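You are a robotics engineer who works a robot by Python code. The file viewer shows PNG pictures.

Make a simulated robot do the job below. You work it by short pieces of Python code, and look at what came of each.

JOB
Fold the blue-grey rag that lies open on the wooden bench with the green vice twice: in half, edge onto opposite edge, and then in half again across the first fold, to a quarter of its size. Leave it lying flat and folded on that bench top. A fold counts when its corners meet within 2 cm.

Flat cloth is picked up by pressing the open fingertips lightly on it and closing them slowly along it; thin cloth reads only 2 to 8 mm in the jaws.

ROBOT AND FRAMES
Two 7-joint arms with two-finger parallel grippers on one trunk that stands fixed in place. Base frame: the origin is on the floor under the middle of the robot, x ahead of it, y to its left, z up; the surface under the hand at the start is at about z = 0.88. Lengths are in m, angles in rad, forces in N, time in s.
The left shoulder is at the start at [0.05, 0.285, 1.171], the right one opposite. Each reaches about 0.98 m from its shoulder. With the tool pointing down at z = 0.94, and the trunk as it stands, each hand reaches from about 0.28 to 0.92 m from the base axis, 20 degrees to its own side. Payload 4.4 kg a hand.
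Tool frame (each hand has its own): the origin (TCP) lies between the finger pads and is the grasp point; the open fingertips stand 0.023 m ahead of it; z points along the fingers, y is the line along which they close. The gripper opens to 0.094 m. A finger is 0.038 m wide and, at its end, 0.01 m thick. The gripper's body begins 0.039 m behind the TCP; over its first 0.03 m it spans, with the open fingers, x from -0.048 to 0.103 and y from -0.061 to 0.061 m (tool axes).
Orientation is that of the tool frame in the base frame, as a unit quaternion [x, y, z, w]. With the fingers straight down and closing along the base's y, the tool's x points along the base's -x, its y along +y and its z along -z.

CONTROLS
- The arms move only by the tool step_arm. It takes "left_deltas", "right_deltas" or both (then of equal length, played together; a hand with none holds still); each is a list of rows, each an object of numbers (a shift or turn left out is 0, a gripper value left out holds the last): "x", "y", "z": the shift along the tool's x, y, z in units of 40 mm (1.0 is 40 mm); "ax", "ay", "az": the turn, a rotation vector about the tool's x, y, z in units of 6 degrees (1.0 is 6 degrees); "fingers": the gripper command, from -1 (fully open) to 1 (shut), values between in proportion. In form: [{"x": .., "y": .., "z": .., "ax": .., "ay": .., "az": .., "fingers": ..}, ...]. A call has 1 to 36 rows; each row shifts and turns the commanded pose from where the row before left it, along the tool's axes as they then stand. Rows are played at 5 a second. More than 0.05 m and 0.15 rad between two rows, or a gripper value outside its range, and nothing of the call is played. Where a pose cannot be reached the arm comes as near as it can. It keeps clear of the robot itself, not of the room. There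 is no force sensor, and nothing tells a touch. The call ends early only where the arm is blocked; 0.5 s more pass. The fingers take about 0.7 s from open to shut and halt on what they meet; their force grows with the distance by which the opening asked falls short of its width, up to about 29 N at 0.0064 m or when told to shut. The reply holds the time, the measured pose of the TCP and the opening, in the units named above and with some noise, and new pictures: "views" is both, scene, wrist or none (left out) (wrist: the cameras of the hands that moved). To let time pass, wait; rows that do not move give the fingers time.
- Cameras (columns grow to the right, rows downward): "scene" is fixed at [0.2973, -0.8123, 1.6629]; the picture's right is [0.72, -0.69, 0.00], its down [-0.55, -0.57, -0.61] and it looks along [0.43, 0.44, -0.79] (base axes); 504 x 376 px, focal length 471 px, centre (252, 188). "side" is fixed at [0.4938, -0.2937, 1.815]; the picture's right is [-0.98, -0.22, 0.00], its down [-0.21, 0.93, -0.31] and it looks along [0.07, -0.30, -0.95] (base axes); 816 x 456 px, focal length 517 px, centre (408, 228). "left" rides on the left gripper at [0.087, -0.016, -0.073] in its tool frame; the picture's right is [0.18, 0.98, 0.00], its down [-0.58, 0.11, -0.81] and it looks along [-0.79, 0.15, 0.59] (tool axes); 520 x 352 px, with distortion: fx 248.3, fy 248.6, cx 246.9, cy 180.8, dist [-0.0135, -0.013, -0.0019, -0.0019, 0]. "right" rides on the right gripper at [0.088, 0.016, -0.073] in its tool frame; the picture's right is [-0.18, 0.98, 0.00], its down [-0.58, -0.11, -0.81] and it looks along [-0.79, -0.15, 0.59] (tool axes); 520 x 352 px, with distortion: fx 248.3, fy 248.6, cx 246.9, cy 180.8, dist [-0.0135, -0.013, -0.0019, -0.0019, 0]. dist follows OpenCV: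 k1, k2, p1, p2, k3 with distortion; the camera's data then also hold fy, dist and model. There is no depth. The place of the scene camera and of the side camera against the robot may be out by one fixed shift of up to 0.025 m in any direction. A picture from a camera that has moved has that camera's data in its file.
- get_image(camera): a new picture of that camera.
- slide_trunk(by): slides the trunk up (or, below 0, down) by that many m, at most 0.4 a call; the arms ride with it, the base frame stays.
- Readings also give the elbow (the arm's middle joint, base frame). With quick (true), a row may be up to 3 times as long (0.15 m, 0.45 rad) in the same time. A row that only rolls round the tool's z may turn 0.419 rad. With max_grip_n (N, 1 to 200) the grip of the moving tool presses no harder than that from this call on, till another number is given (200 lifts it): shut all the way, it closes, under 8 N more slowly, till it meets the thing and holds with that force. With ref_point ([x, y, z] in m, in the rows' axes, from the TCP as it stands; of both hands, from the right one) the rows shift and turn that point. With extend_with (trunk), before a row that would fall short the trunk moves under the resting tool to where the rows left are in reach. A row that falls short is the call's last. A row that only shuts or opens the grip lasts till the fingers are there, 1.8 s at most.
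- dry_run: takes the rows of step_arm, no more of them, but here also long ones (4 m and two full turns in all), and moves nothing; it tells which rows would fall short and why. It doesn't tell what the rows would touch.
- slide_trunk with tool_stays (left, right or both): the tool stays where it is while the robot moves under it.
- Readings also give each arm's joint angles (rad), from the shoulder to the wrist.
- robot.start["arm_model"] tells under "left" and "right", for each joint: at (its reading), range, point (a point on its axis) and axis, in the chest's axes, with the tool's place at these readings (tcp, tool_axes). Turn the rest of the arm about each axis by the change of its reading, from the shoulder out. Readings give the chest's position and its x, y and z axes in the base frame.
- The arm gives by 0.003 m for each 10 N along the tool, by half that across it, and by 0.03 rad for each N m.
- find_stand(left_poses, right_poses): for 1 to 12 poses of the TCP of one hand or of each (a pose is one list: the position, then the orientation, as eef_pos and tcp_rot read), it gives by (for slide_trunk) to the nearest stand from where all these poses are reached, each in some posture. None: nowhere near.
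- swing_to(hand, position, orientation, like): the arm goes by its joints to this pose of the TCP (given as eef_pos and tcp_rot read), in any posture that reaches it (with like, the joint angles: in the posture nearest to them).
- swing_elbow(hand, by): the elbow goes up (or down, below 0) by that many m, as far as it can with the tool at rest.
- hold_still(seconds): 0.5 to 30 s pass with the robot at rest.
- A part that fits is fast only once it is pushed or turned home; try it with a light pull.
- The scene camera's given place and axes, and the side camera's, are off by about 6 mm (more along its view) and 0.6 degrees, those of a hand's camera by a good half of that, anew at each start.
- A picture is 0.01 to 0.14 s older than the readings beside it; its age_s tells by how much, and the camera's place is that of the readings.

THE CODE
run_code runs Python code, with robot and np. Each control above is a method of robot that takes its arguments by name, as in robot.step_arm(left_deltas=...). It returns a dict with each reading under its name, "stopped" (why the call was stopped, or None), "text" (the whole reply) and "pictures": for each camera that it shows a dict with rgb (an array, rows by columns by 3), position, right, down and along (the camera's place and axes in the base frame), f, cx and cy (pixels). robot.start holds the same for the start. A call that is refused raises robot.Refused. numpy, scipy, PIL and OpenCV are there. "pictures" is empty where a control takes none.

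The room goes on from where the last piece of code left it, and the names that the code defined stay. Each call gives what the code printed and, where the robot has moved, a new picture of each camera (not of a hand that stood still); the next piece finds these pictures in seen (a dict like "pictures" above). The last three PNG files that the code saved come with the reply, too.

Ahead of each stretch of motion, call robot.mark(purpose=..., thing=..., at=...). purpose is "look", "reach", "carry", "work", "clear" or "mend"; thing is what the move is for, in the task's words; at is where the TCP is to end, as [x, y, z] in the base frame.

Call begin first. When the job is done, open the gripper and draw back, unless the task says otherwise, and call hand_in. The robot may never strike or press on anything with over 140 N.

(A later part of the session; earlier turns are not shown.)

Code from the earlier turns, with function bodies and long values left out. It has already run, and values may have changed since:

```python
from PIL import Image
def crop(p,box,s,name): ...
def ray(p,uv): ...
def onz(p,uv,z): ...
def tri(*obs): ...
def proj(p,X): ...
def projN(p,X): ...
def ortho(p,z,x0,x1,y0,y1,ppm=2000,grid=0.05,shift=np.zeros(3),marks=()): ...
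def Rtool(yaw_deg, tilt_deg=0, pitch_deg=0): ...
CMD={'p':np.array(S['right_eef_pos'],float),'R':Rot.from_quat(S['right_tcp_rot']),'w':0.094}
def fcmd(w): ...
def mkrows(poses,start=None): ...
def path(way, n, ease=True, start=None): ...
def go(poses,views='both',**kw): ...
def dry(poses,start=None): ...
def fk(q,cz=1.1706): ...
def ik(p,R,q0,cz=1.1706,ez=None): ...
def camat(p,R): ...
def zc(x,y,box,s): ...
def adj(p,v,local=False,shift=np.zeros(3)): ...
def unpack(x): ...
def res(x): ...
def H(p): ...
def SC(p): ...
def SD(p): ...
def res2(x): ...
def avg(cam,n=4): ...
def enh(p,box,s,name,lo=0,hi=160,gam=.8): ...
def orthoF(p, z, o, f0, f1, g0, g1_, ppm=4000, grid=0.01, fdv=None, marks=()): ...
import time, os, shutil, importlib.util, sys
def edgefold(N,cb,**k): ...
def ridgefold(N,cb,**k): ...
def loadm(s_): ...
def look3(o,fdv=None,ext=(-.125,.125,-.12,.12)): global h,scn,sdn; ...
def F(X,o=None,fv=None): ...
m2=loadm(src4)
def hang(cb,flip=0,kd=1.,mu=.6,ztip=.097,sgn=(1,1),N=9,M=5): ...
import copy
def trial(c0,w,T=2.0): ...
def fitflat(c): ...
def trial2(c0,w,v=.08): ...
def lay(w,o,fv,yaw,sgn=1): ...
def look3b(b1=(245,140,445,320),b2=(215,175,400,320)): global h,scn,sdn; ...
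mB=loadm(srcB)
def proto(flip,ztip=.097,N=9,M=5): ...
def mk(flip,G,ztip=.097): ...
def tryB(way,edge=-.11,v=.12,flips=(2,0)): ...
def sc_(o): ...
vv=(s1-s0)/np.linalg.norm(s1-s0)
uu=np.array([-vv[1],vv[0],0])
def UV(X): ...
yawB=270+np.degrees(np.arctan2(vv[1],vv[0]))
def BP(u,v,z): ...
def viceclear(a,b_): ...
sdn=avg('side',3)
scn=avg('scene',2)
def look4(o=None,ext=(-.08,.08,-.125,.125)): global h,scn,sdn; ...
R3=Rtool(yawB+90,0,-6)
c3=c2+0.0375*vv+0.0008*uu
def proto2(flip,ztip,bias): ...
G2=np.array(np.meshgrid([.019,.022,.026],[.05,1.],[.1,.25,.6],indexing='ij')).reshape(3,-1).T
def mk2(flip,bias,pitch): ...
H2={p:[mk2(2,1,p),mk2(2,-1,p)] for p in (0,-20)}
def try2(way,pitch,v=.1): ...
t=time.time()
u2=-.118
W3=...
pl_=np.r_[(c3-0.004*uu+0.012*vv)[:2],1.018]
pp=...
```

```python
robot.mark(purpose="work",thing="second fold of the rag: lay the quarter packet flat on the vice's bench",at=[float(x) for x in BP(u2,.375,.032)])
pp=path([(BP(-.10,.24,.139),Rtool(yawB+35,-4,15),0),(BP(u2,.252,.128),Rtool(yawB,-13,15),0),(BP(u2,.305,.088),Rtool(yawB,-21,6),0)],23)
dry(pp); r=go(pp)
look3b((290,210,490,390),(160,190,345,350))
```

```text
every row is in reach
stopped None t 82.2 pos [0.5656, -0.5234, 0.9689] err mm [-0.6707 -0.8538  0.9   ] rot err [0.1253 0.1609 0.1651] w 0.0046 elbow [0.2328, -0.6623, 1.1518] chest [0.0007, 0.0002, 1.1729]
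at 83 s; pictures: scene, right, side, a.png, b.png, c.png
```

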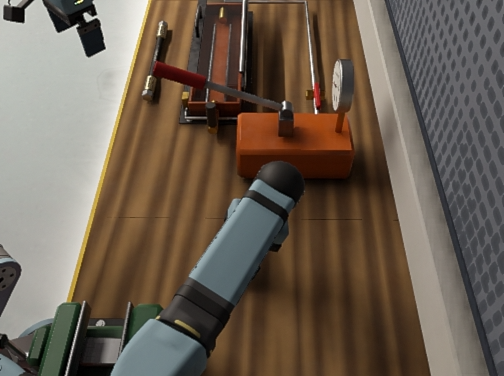

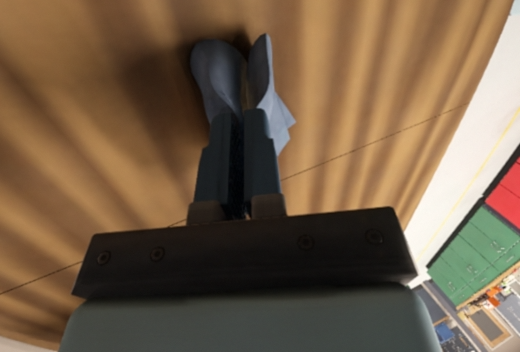

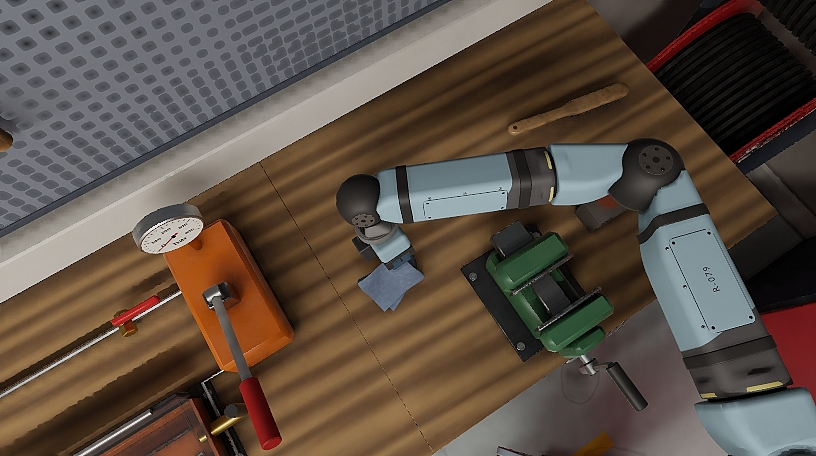

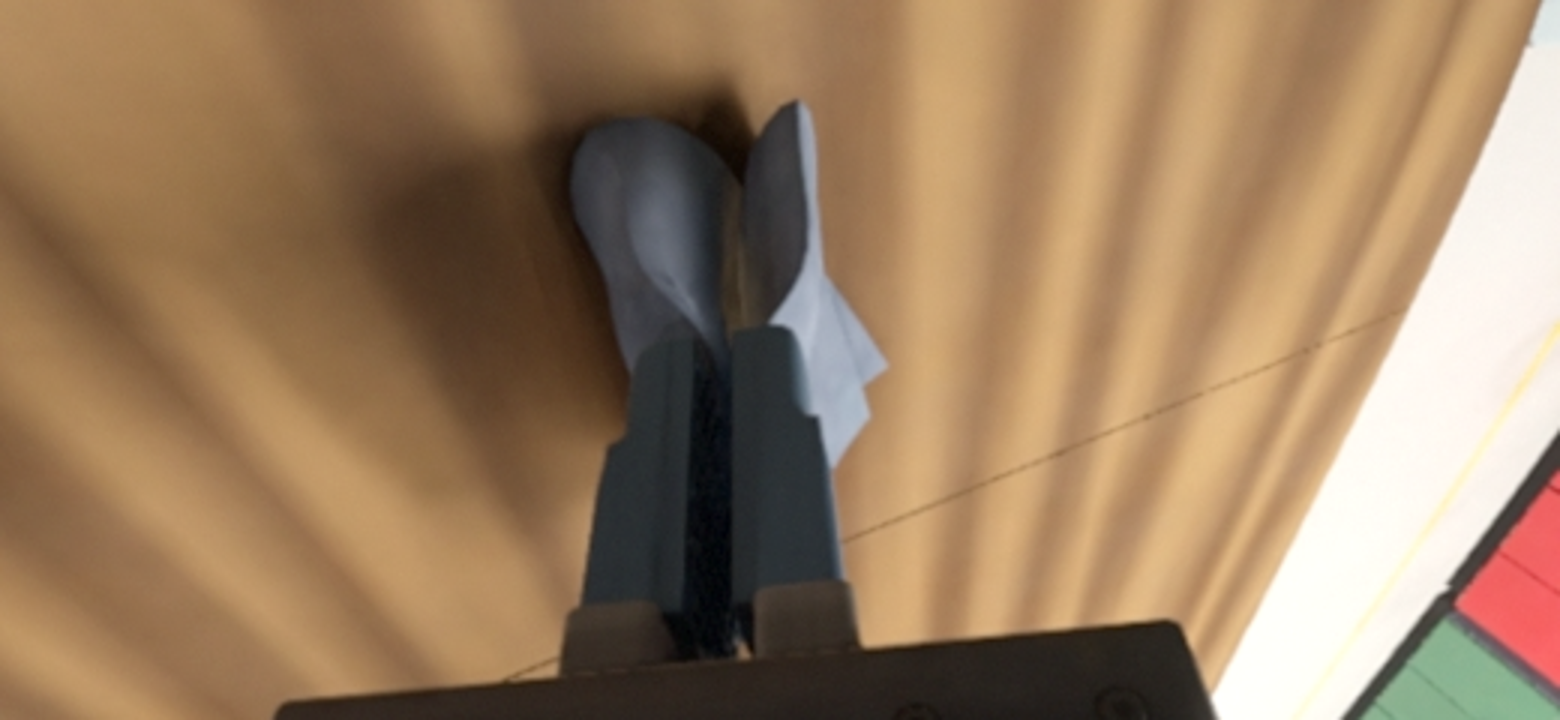

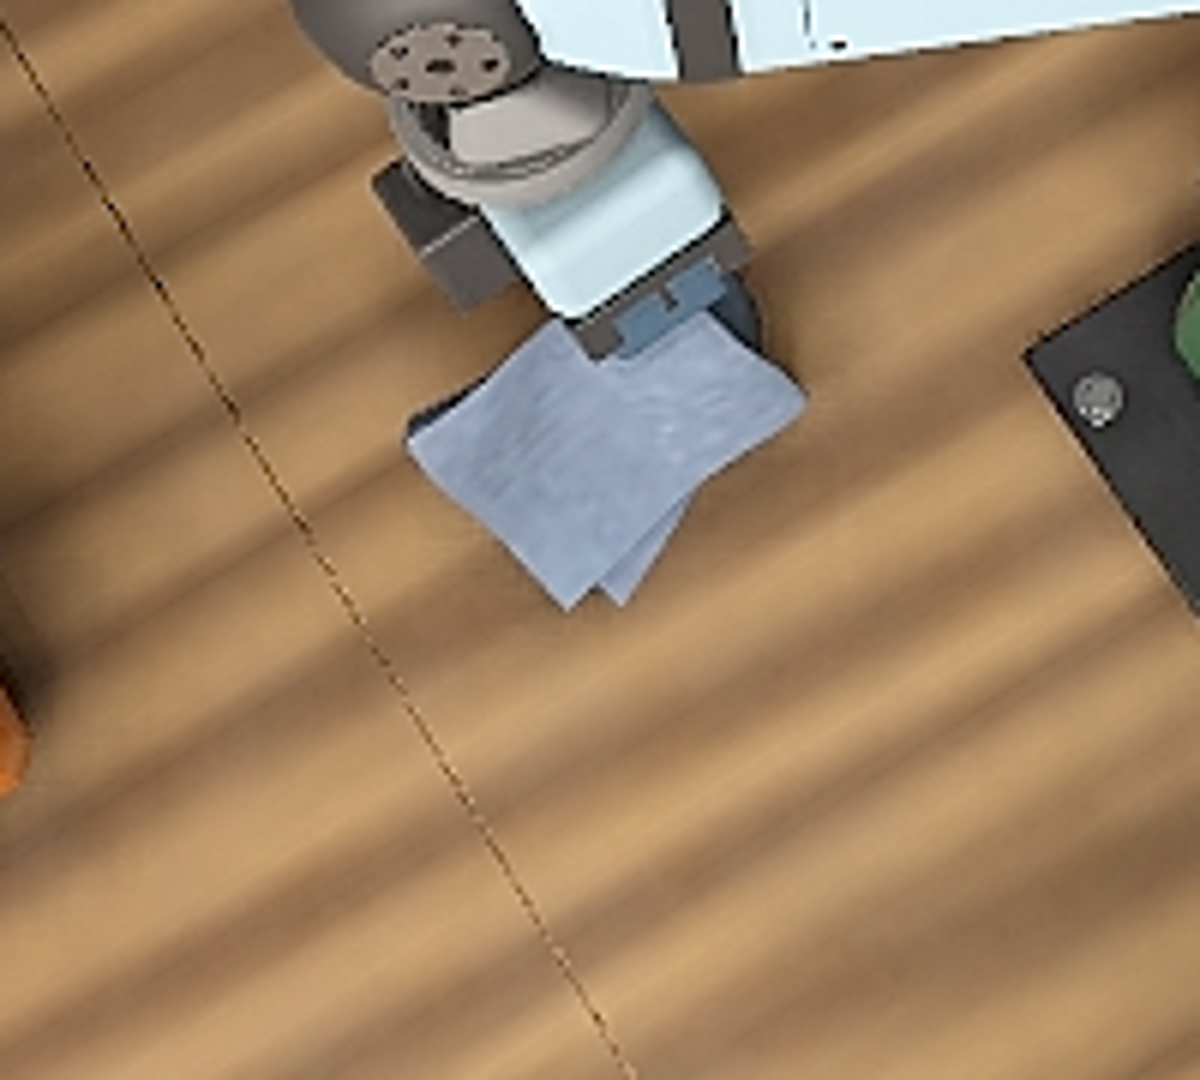

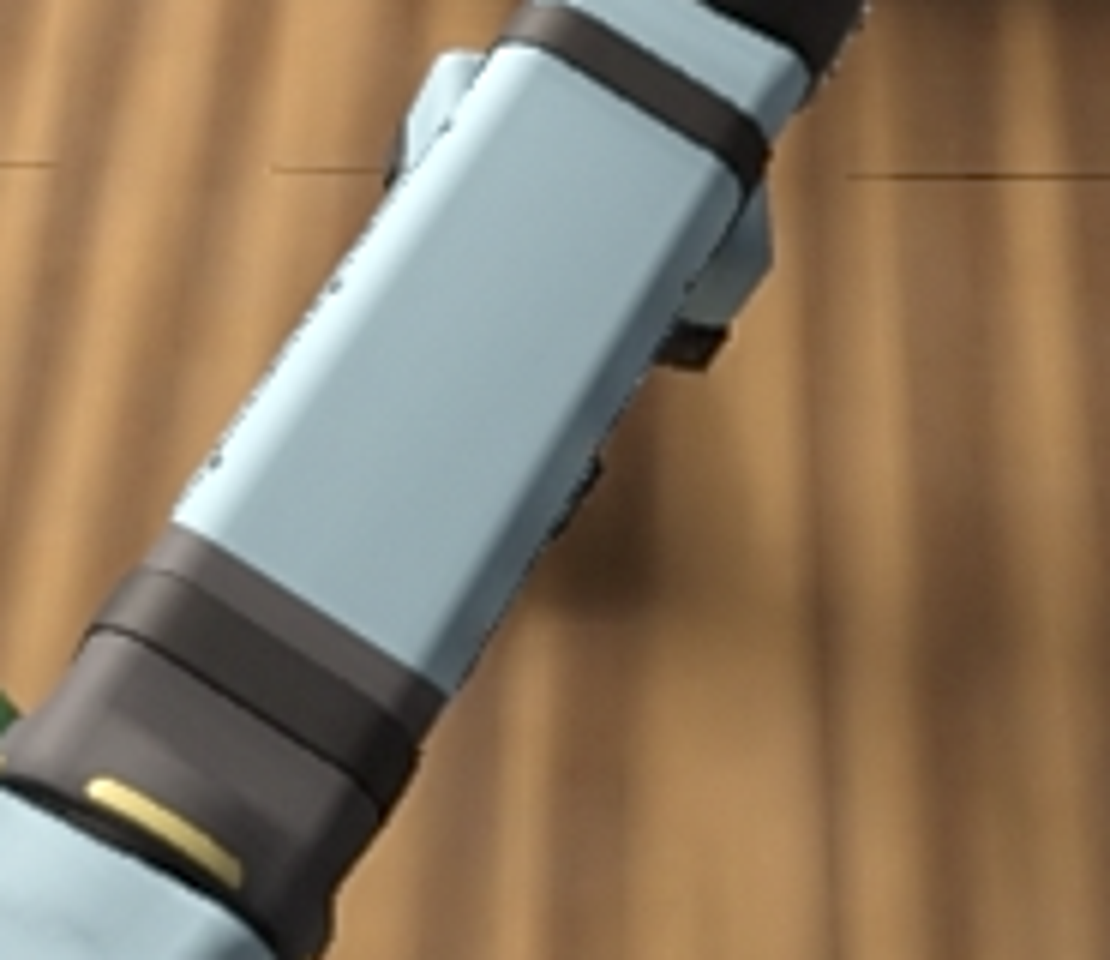

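```python
h=avg('right',3); enh(h,(160,10,330,170),7,'a.png',hi=170)
print('tcp',UV(CMD['p']),'tips',UV(CMD['p']+.023*CMD['R'].as_matrix()[:,2]))
for nm,uv in [('lower crease corner',(208,40)),('lower rim',(230,45)),('lower rim2',(243,58)),('bulge',(190,60)),('upper crease corner',(266,33)),('c1',(296,122)),('c2',(290,138))]:
    print(nm,[UV(onz(H(h),uv,z)).tolist() for z in (.883,.895,.91)])
for nm,ob in {'upper crease':((H(h),(266,33)),(SD(sdn),(424.5,276.5))),'c1':((H(h),(296,122)),(SD(sdn),(393.5,311))),'c2':((H(h),(290,138)),(SD(sdn),(384.7,311.7)))}.items():
    X,e=tri(*ob); print(nm,UV(X),np.round(e,4))
print(UV(onz(SD(sdn),(417,265),.89)),UV(onz(SD(sdn),(357.7,283.5),.93)))
enh(sdn,(345,245,435,320),12,'b.png',hi=190)
```

```text
tcp [-0.118  0.305  0.088] tips [-0.12   0.297  0.067]
lower crease corner [[-0.151, 0.291, 0.003], [-0.155, 0.293, 0.015], [-0.159, 0.295, 0.03]]
lower rim [[-0.145, 0.278, 0.003], [-0.148, 0.281, 0.015], [-0.153, 0.285, 0.03]]
lower rim2 [[-0.134, 0.272, 0.003], [-0.139, 0.275, 0.015], [-0.145, 0.279, 0.03]]
bulge [[-0.144, 0.306, 0.003], [-0.148, 0.307, 0.015], [-0.153, 0.308, 0.03]]
upper crease corner [[-0.145, 0.253, 0.003], [-0.149, 0.258, 0.015], [-0.153, 0.263, 0.03]]
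c1 [[-0.067, 0.235, 0.003], [-0.077, 0.241, 0.015], [-0.089, 0.248, 0.03]]
c2 [[-0.052, 0.242, 0.003], [-0.063, 0.247, 0.015], [-0.076, 0.254, 0.03]]
upper crease [-0.149  0.257  0.014] [0.0005 0.0005]
c1 [-0.068  0.235  0.004] [0.0006 0.0006]
c2 [-0.054  0.242  0.005] [0.0005 0.0005]
[-0.149  0.283  0.01 ] [-0.038  0.302  0.05 ]
at 83 s; pictures: a.png, b.png
```

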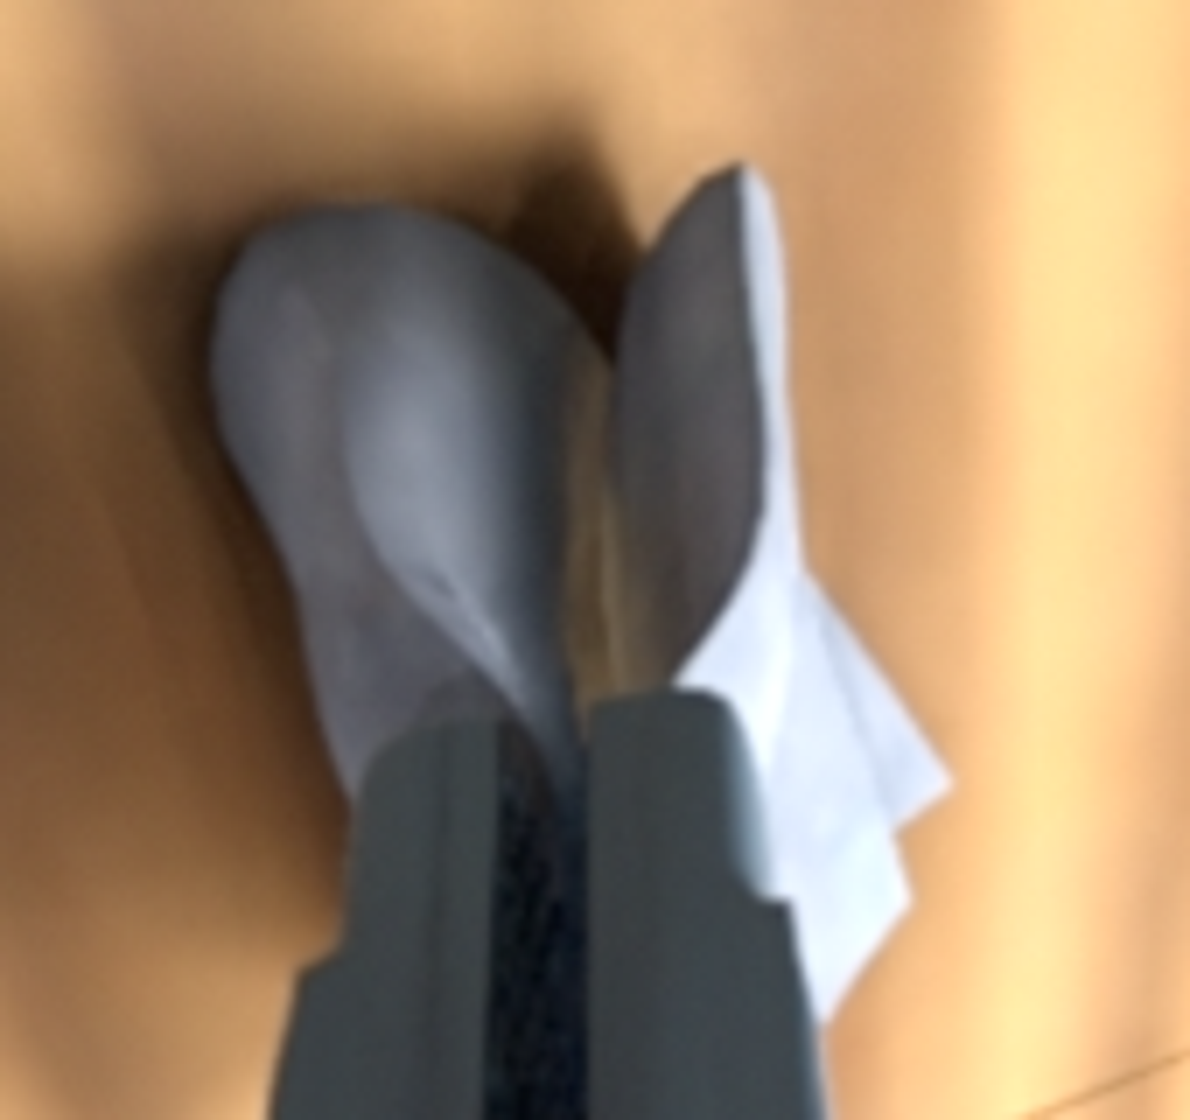

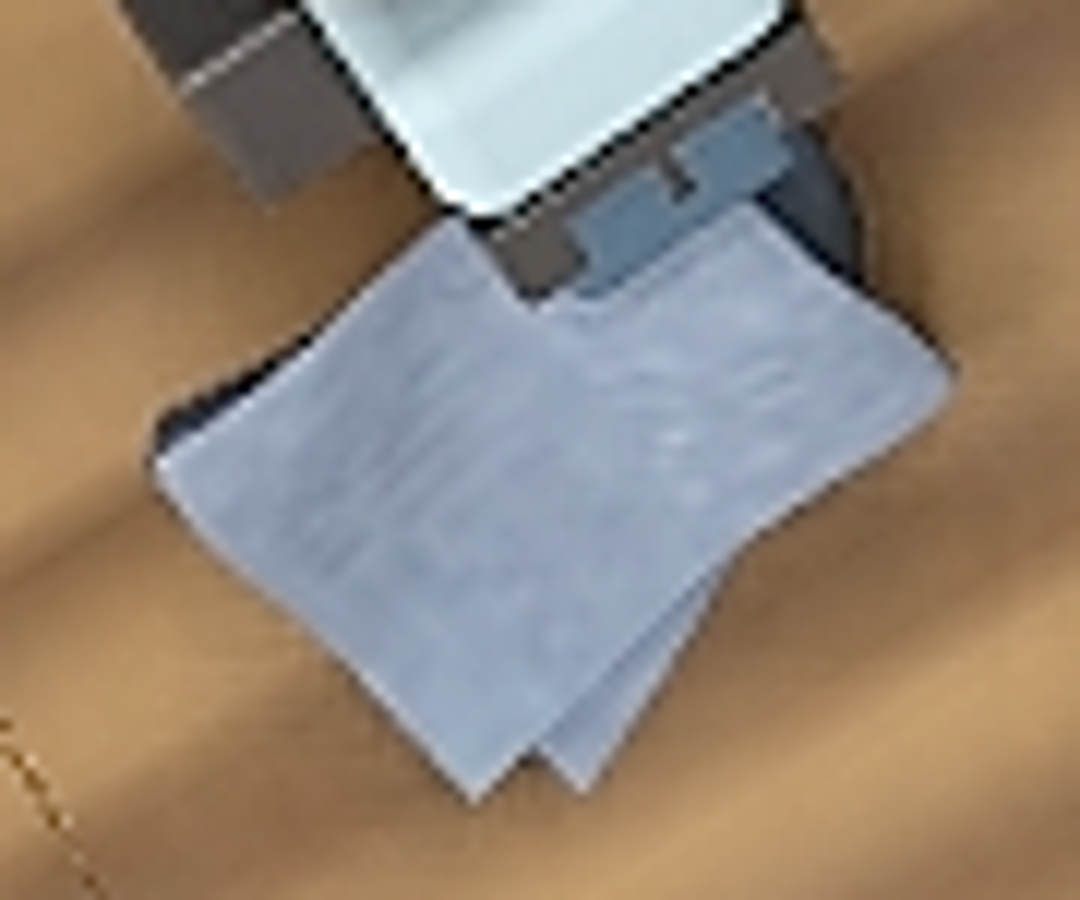

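```python
pp=path([(BP(u2,.33,.081),Rtool(yawB,-27,4),0),(BP(u2,.352,.066),Rtool(yawB,-33,1),0)],7)
dry(pp); r=go(pp)
def look5():
    global h,sdn,scn
    h=avg('right',2); sdn=avg('side',3); scn=avg('scene',2)
    enh(h,(130,0,380,220),5,'a.png',hi=190); enh(sdn,(310,205,440,325),9,'b.png',hi=190)
look5()
```

```text
every row is in reach
stopped None t 84.5 pos [0.5985, -0.5542, 0.9477] err mm [-0.8798  1.7047  1.7   ] rot err [0.0442 0.0022 0.0815] w 0.0046 elbow [0.2699, -0.6436, 1.1346] chest [0.0006, 0.0002, 1.1729]
at 84 s; pictures: scene, right, side, a.png, b.png
```

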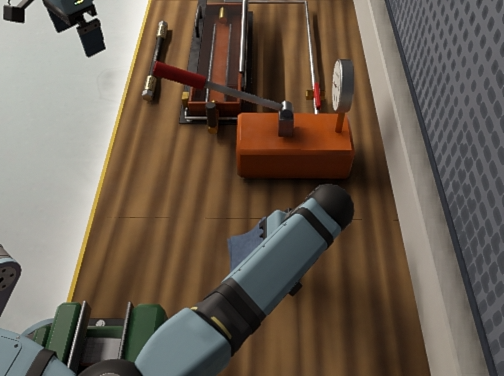

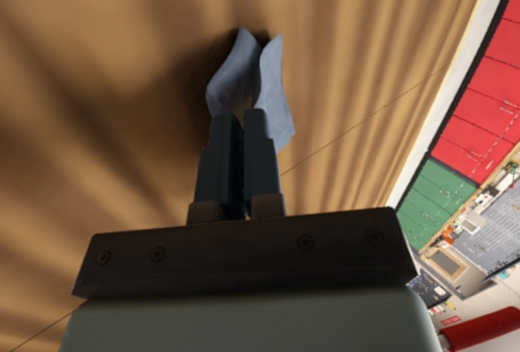

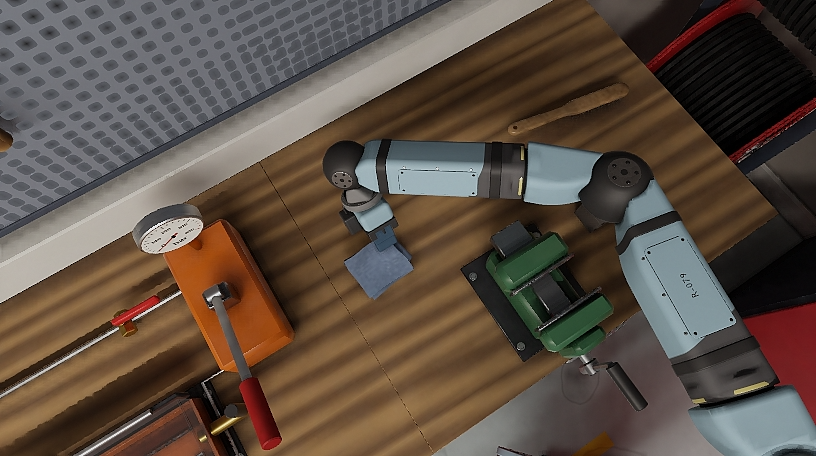

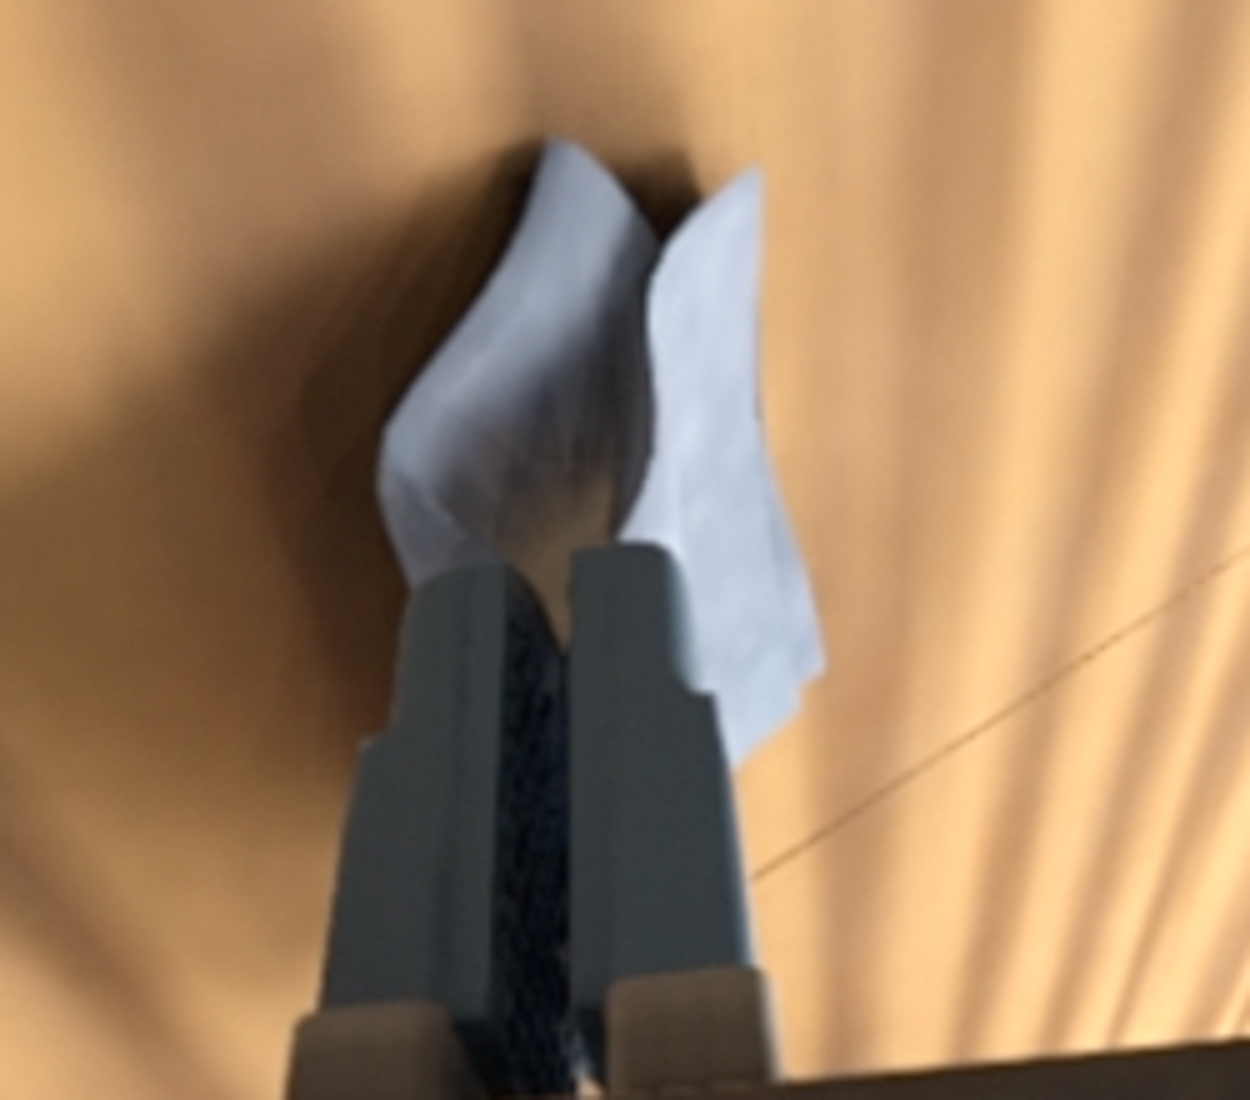

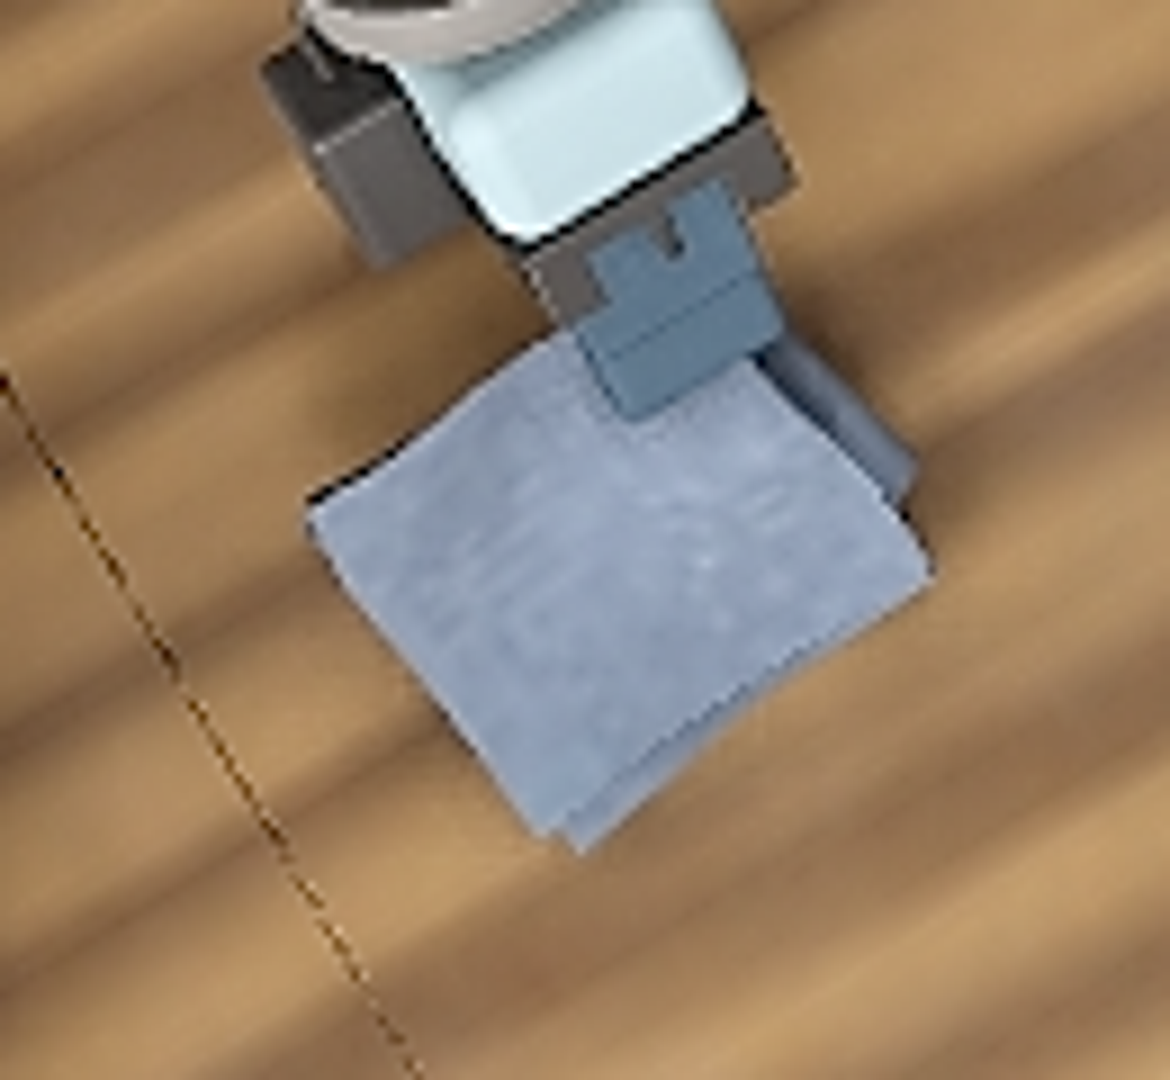

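```python
pp=path([(BP(u2,.37,.047),Rtool(yawB,-37,-2),0),(BP(u2,.383,.032),Rtool(yawB,-40,-4),0)],7)
dry(pp+[(BP(u2,.403,.047),Rtool(yawB,-40,-4),.038)]); r=go(pp); look5()
```

```text
every row is in reach
stopped None t 86.4 pos [0.6208, -0.5772, 0.9122] err mm [-0.4177  0.7071  0.2   ] rot err [ 0.212  -0.1062  0.2017] w 0.0046 elbow [0.2946, -0.6209, 1.1139] chest [0.0006, 0.0002, 1.1729]
at 86 s; pictures: scene, right, side, a.png, b.png
```

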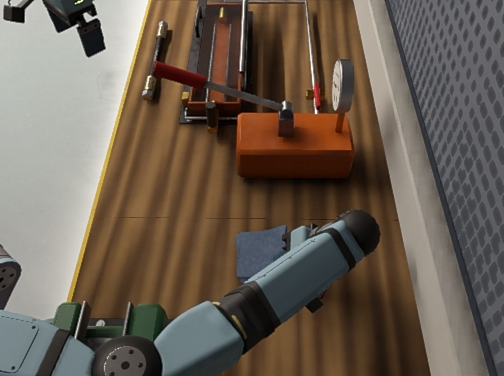

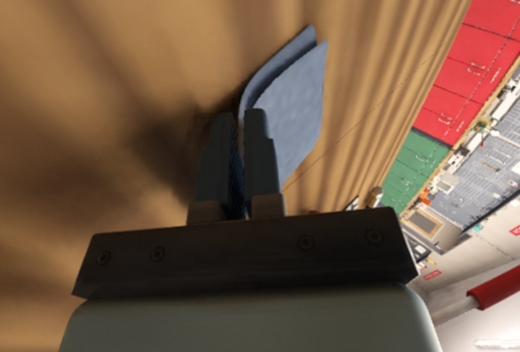

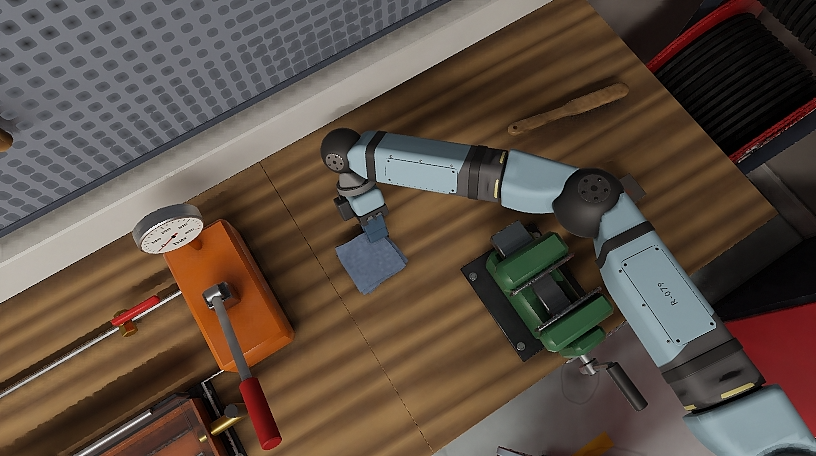

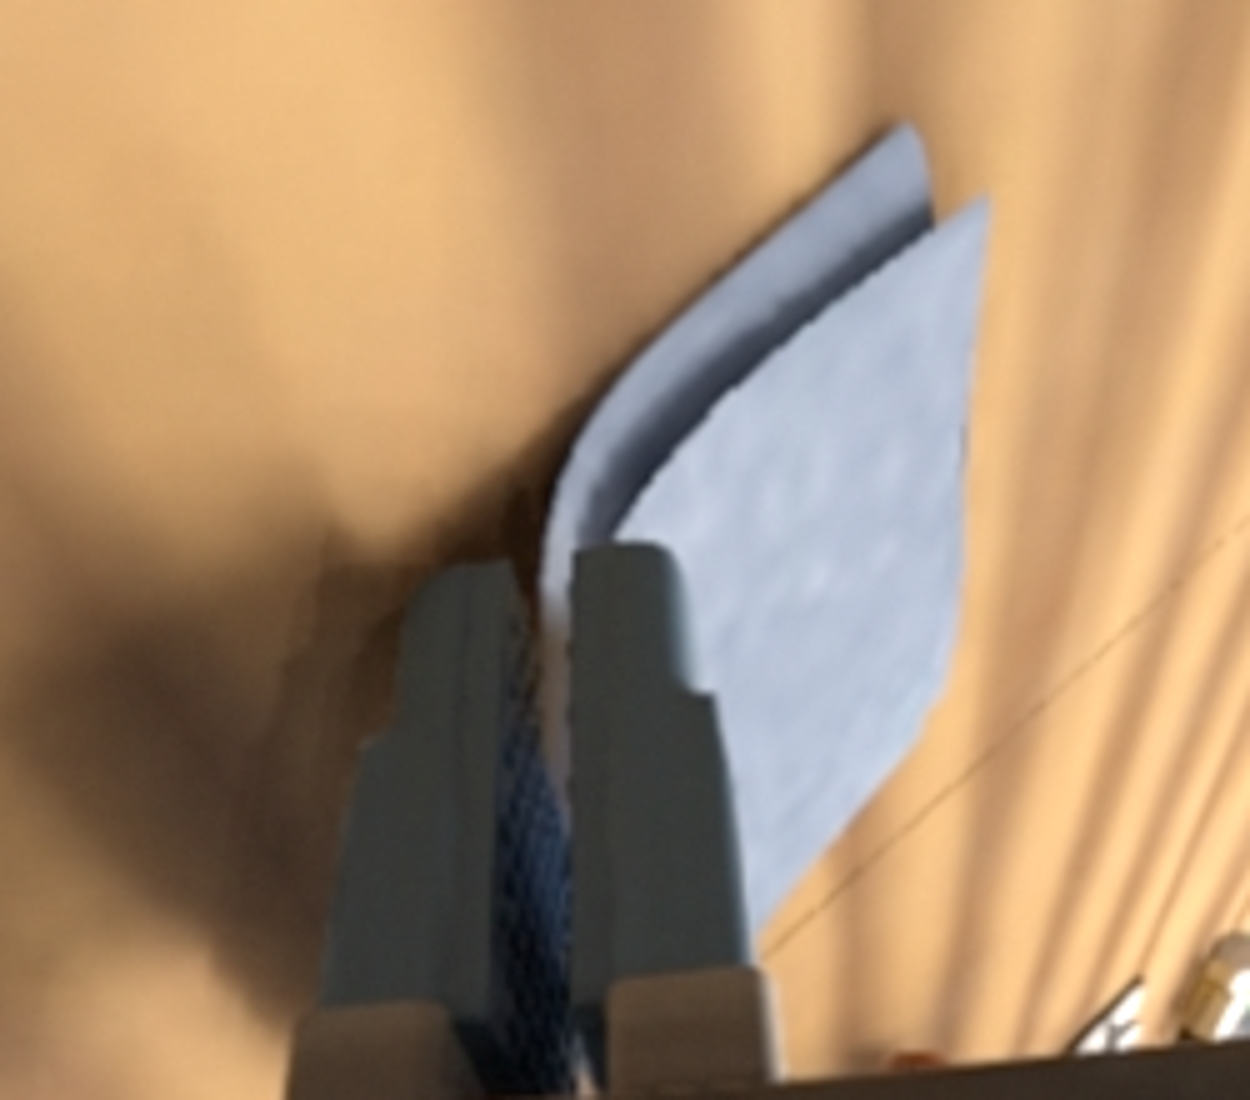

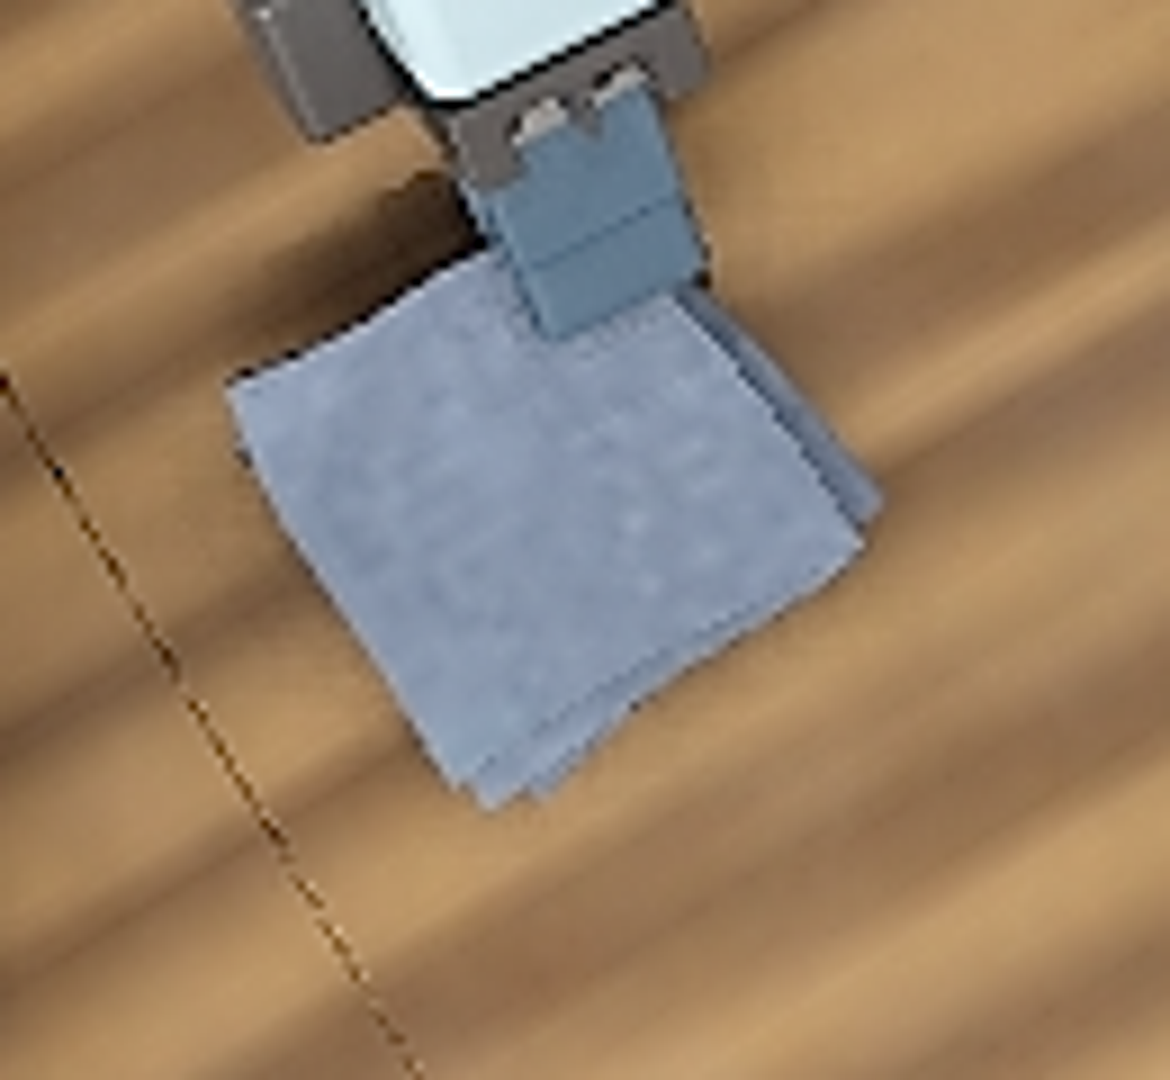

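```python
Rr_=CMD['R']; yt=Rr_.as_matrix()[:,1]; yt=yt*np.sign(yt[2]); p0=CMD['p'].copy()
pp=[(p0+yt*(w-.004)/2,Rr_,w) for w in (.012,.022,.032,.042)]
pe=pp[-1][0]
pp+=path([(pe+.028*vv+np.array([0,0,.003]),Rr_,.042),(pe+.048*vv+np.array([0,0,.05]),Rtool(yawB,-24,0),.05)],8,start=dict(p=pe,R=Rr_,w=.042))
pp=[(p,R,w if i<4 else .042) for i,(p,R,w) in enumerate(pp)]
robot.mark(purpose="clear",thing="let go of the twice-folded rag",at=[float(x) for x in pp[-1][0]])
dry(pp); r=go(pp); look5(); enh(h,(130,0,420,220),5,'a.png',hi=190)
o3=BP(-.08,.335,0)
Image.fromarray(np.hstack([orthoF(p,.885,o3,-.075,.075,-.075,.085,ppm=4000,grid=.01,fdv=vv) for p in (SD(sdn),SC(scn),H(h))])).save('c.png')
```

```text
every row is in reach
stopped None t 89.1 pos [0.6455, -0.6027, 0.9753] err mm [ 0.7219 -1.055   1.087 ] rot err [ 0.1351 -0.2156 -0.0593] w 0.0421 elbow [0.2901, -0.631, 1.1509] chest [-0.0007, -0.0001, 1.1712]
at 89 s; pictures: scene, right, side, b.png, a.png, c.png
```

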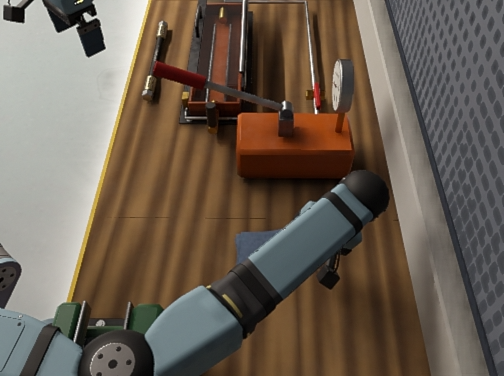

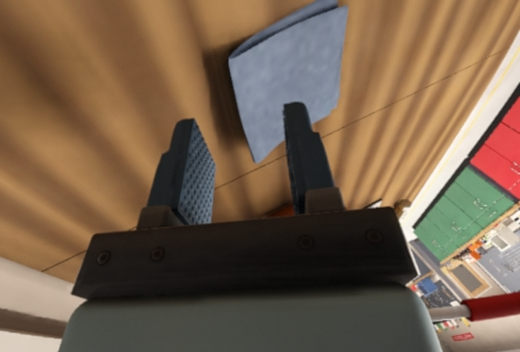

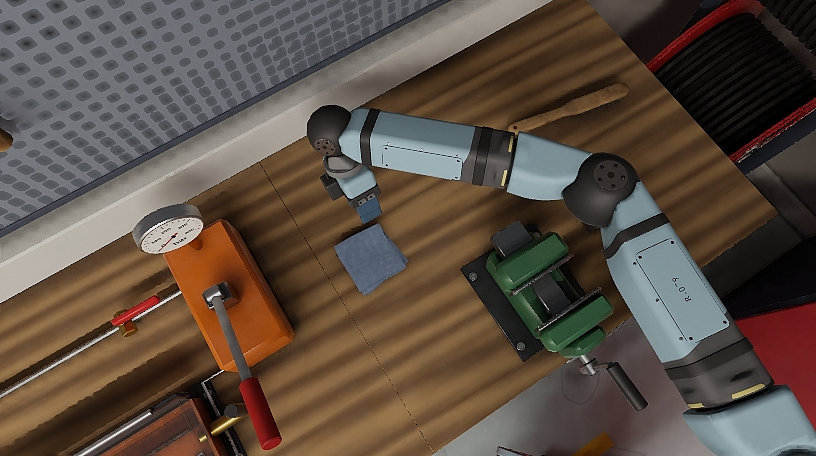

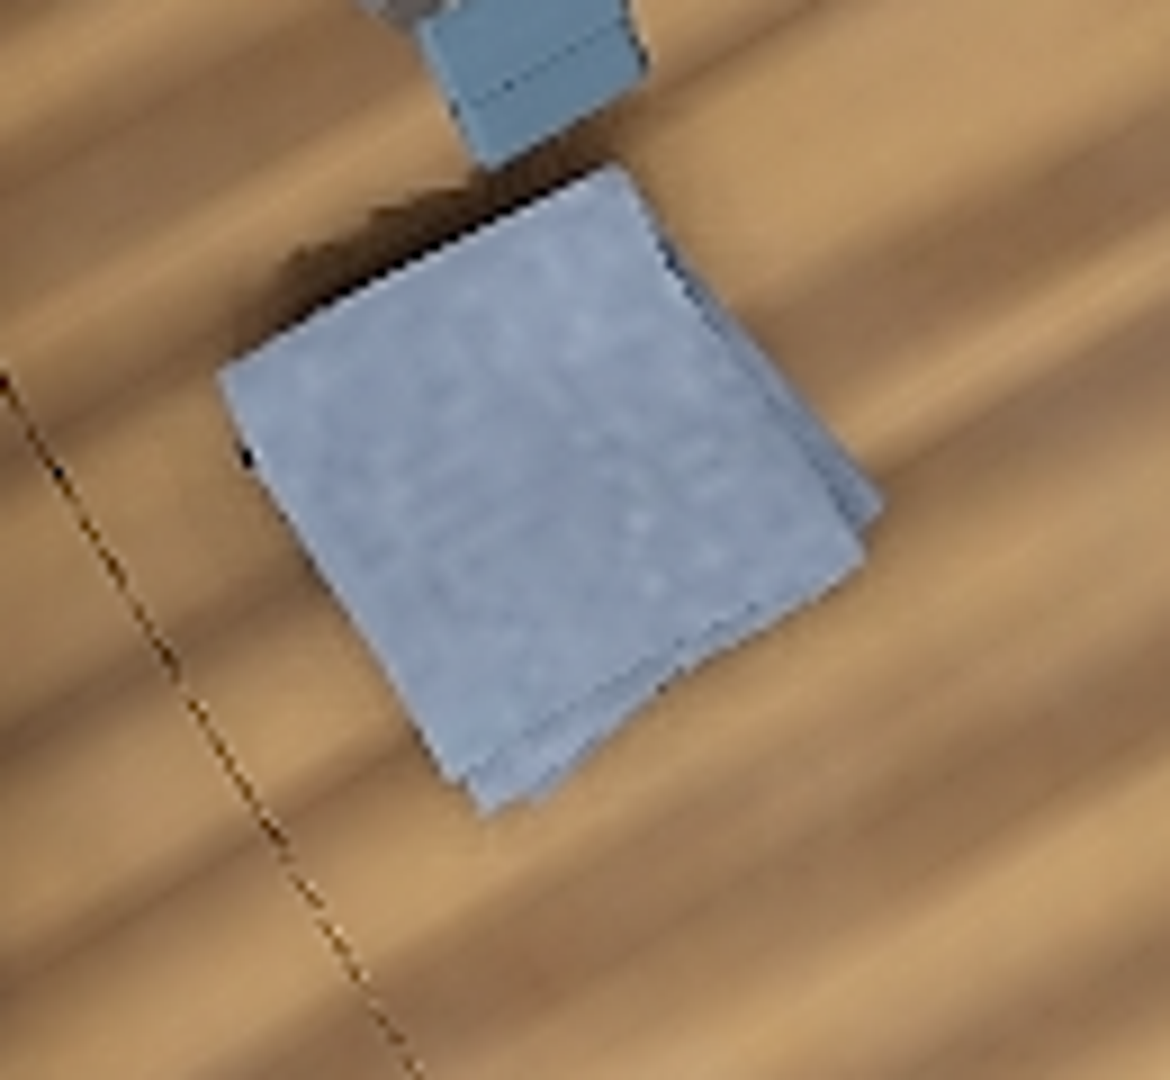

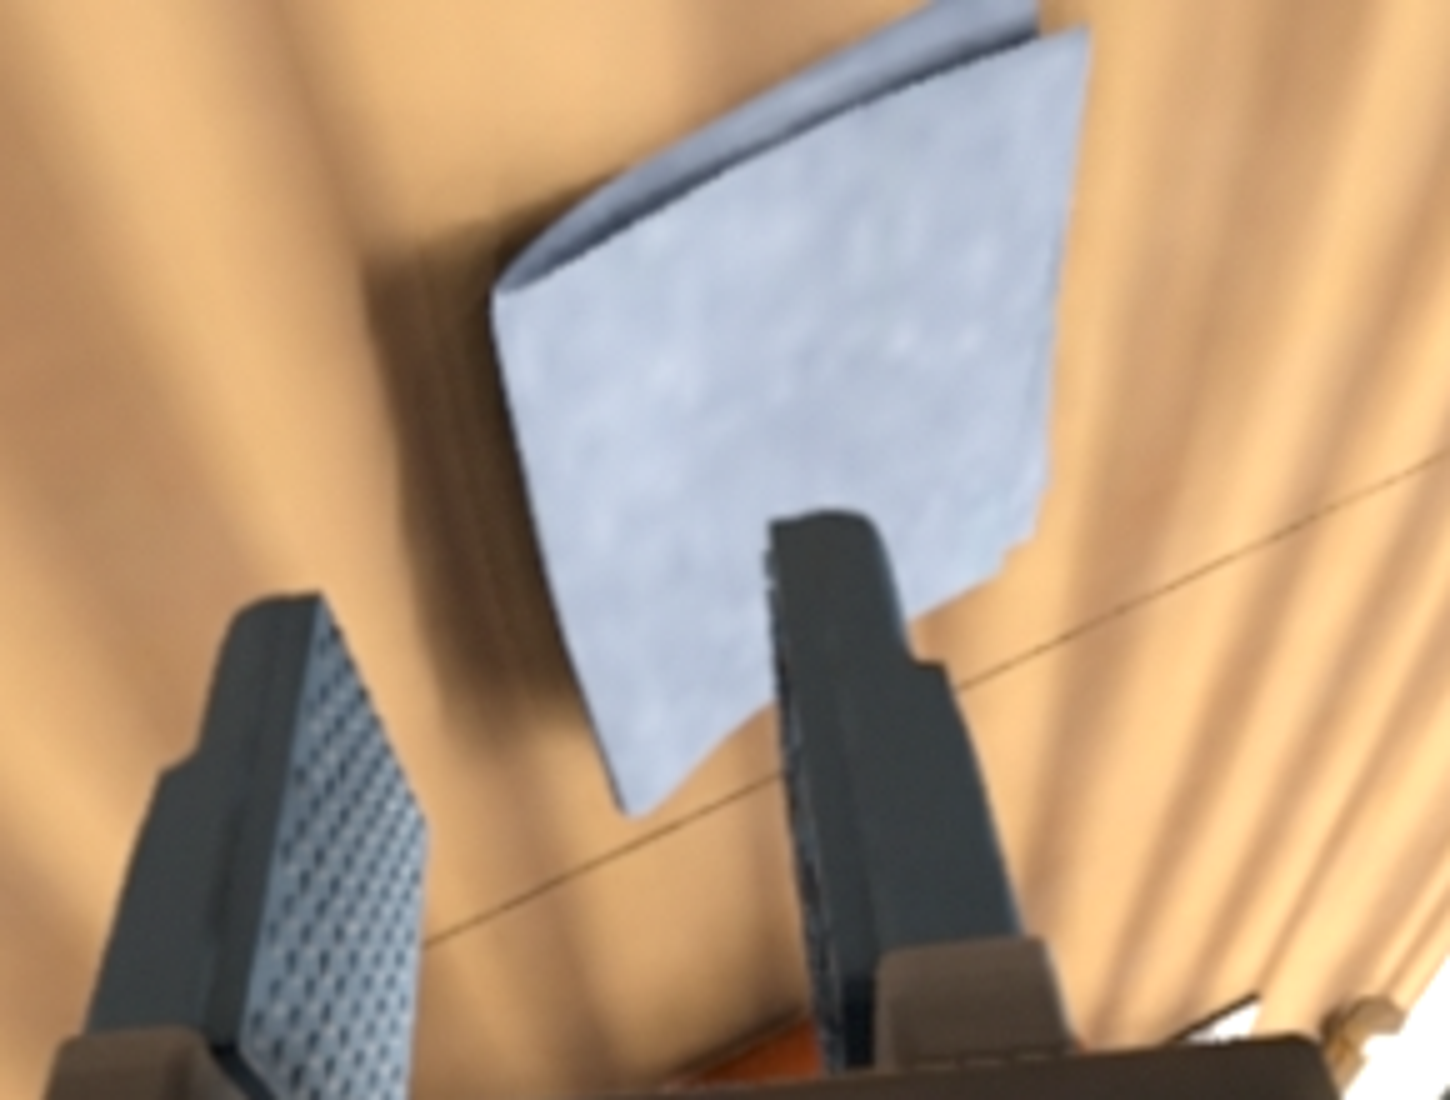

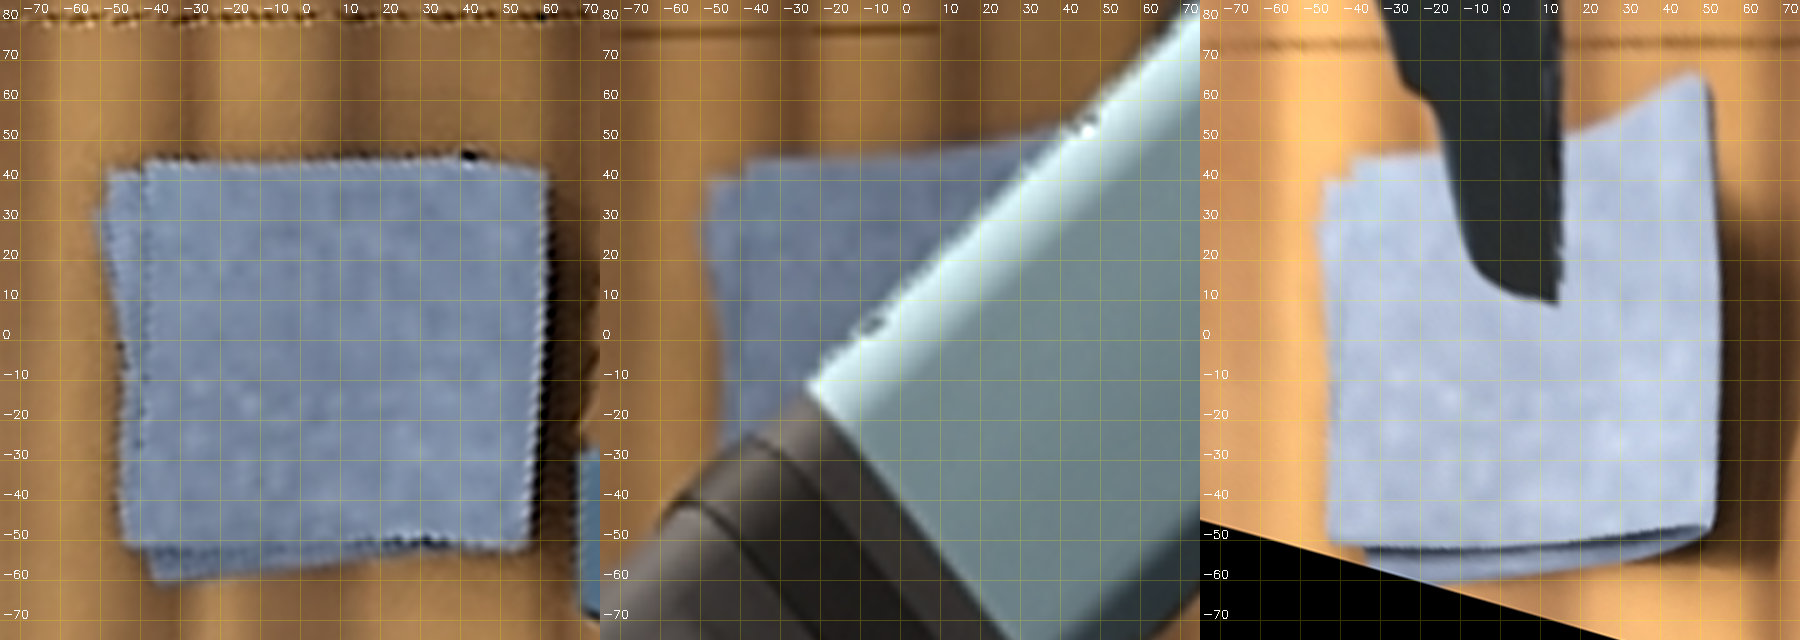

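```python
h=avg('right',4); sdn=avg('side',6); scn=avg('scene',4)
def FF(X): return F(X,o3,vv)
zs=lambda x,y:(310+x/9,205+y/9); zh=lambda x,y:(130+x/5,y/5)
for nm,(a,b_) in {'closed corner':((618,162),(493,295)),'crest free end':((217,375),(632,818)),'upper crease corner':((866,555),(1090,25)),'D':((452,785),(1000,573)),'C':((487,818),(1033,538)),'B':((538,803),(1050,485))}.items():
    X,e=tri((SD(sdn),zs(*a)),(H(h),zh(*b_))); print(nm,FF(X),np.round(e,4))
enh(sdn,(325,215,420,302),13,'a.png',lo=20,hi=160); enh(h,(300,70,360,135),16,'b.png',lo=60,hi=210); enh(scn,(228,222,290,275),16,'c.png',lo=30,hi=140)
```

```text
closed corner [ 54.5 -51.1  12.8] [0.0003 0.0003]
crest free end [55.5 43.1 23.7] [0.0003 0.0003]
upper crease corner [-43.1 -51.1   5. ] [0.0005 0.0005]
D [-38.2  45.7   4.1] [0.0012 0.0012]
C [-47.4  43.    1.7] [0.0011 0.0011]
B [-50.4  32.4   1. ] [0.0007 0.0007]
at 89 s; pictures: a.png, b.png, c.png
```

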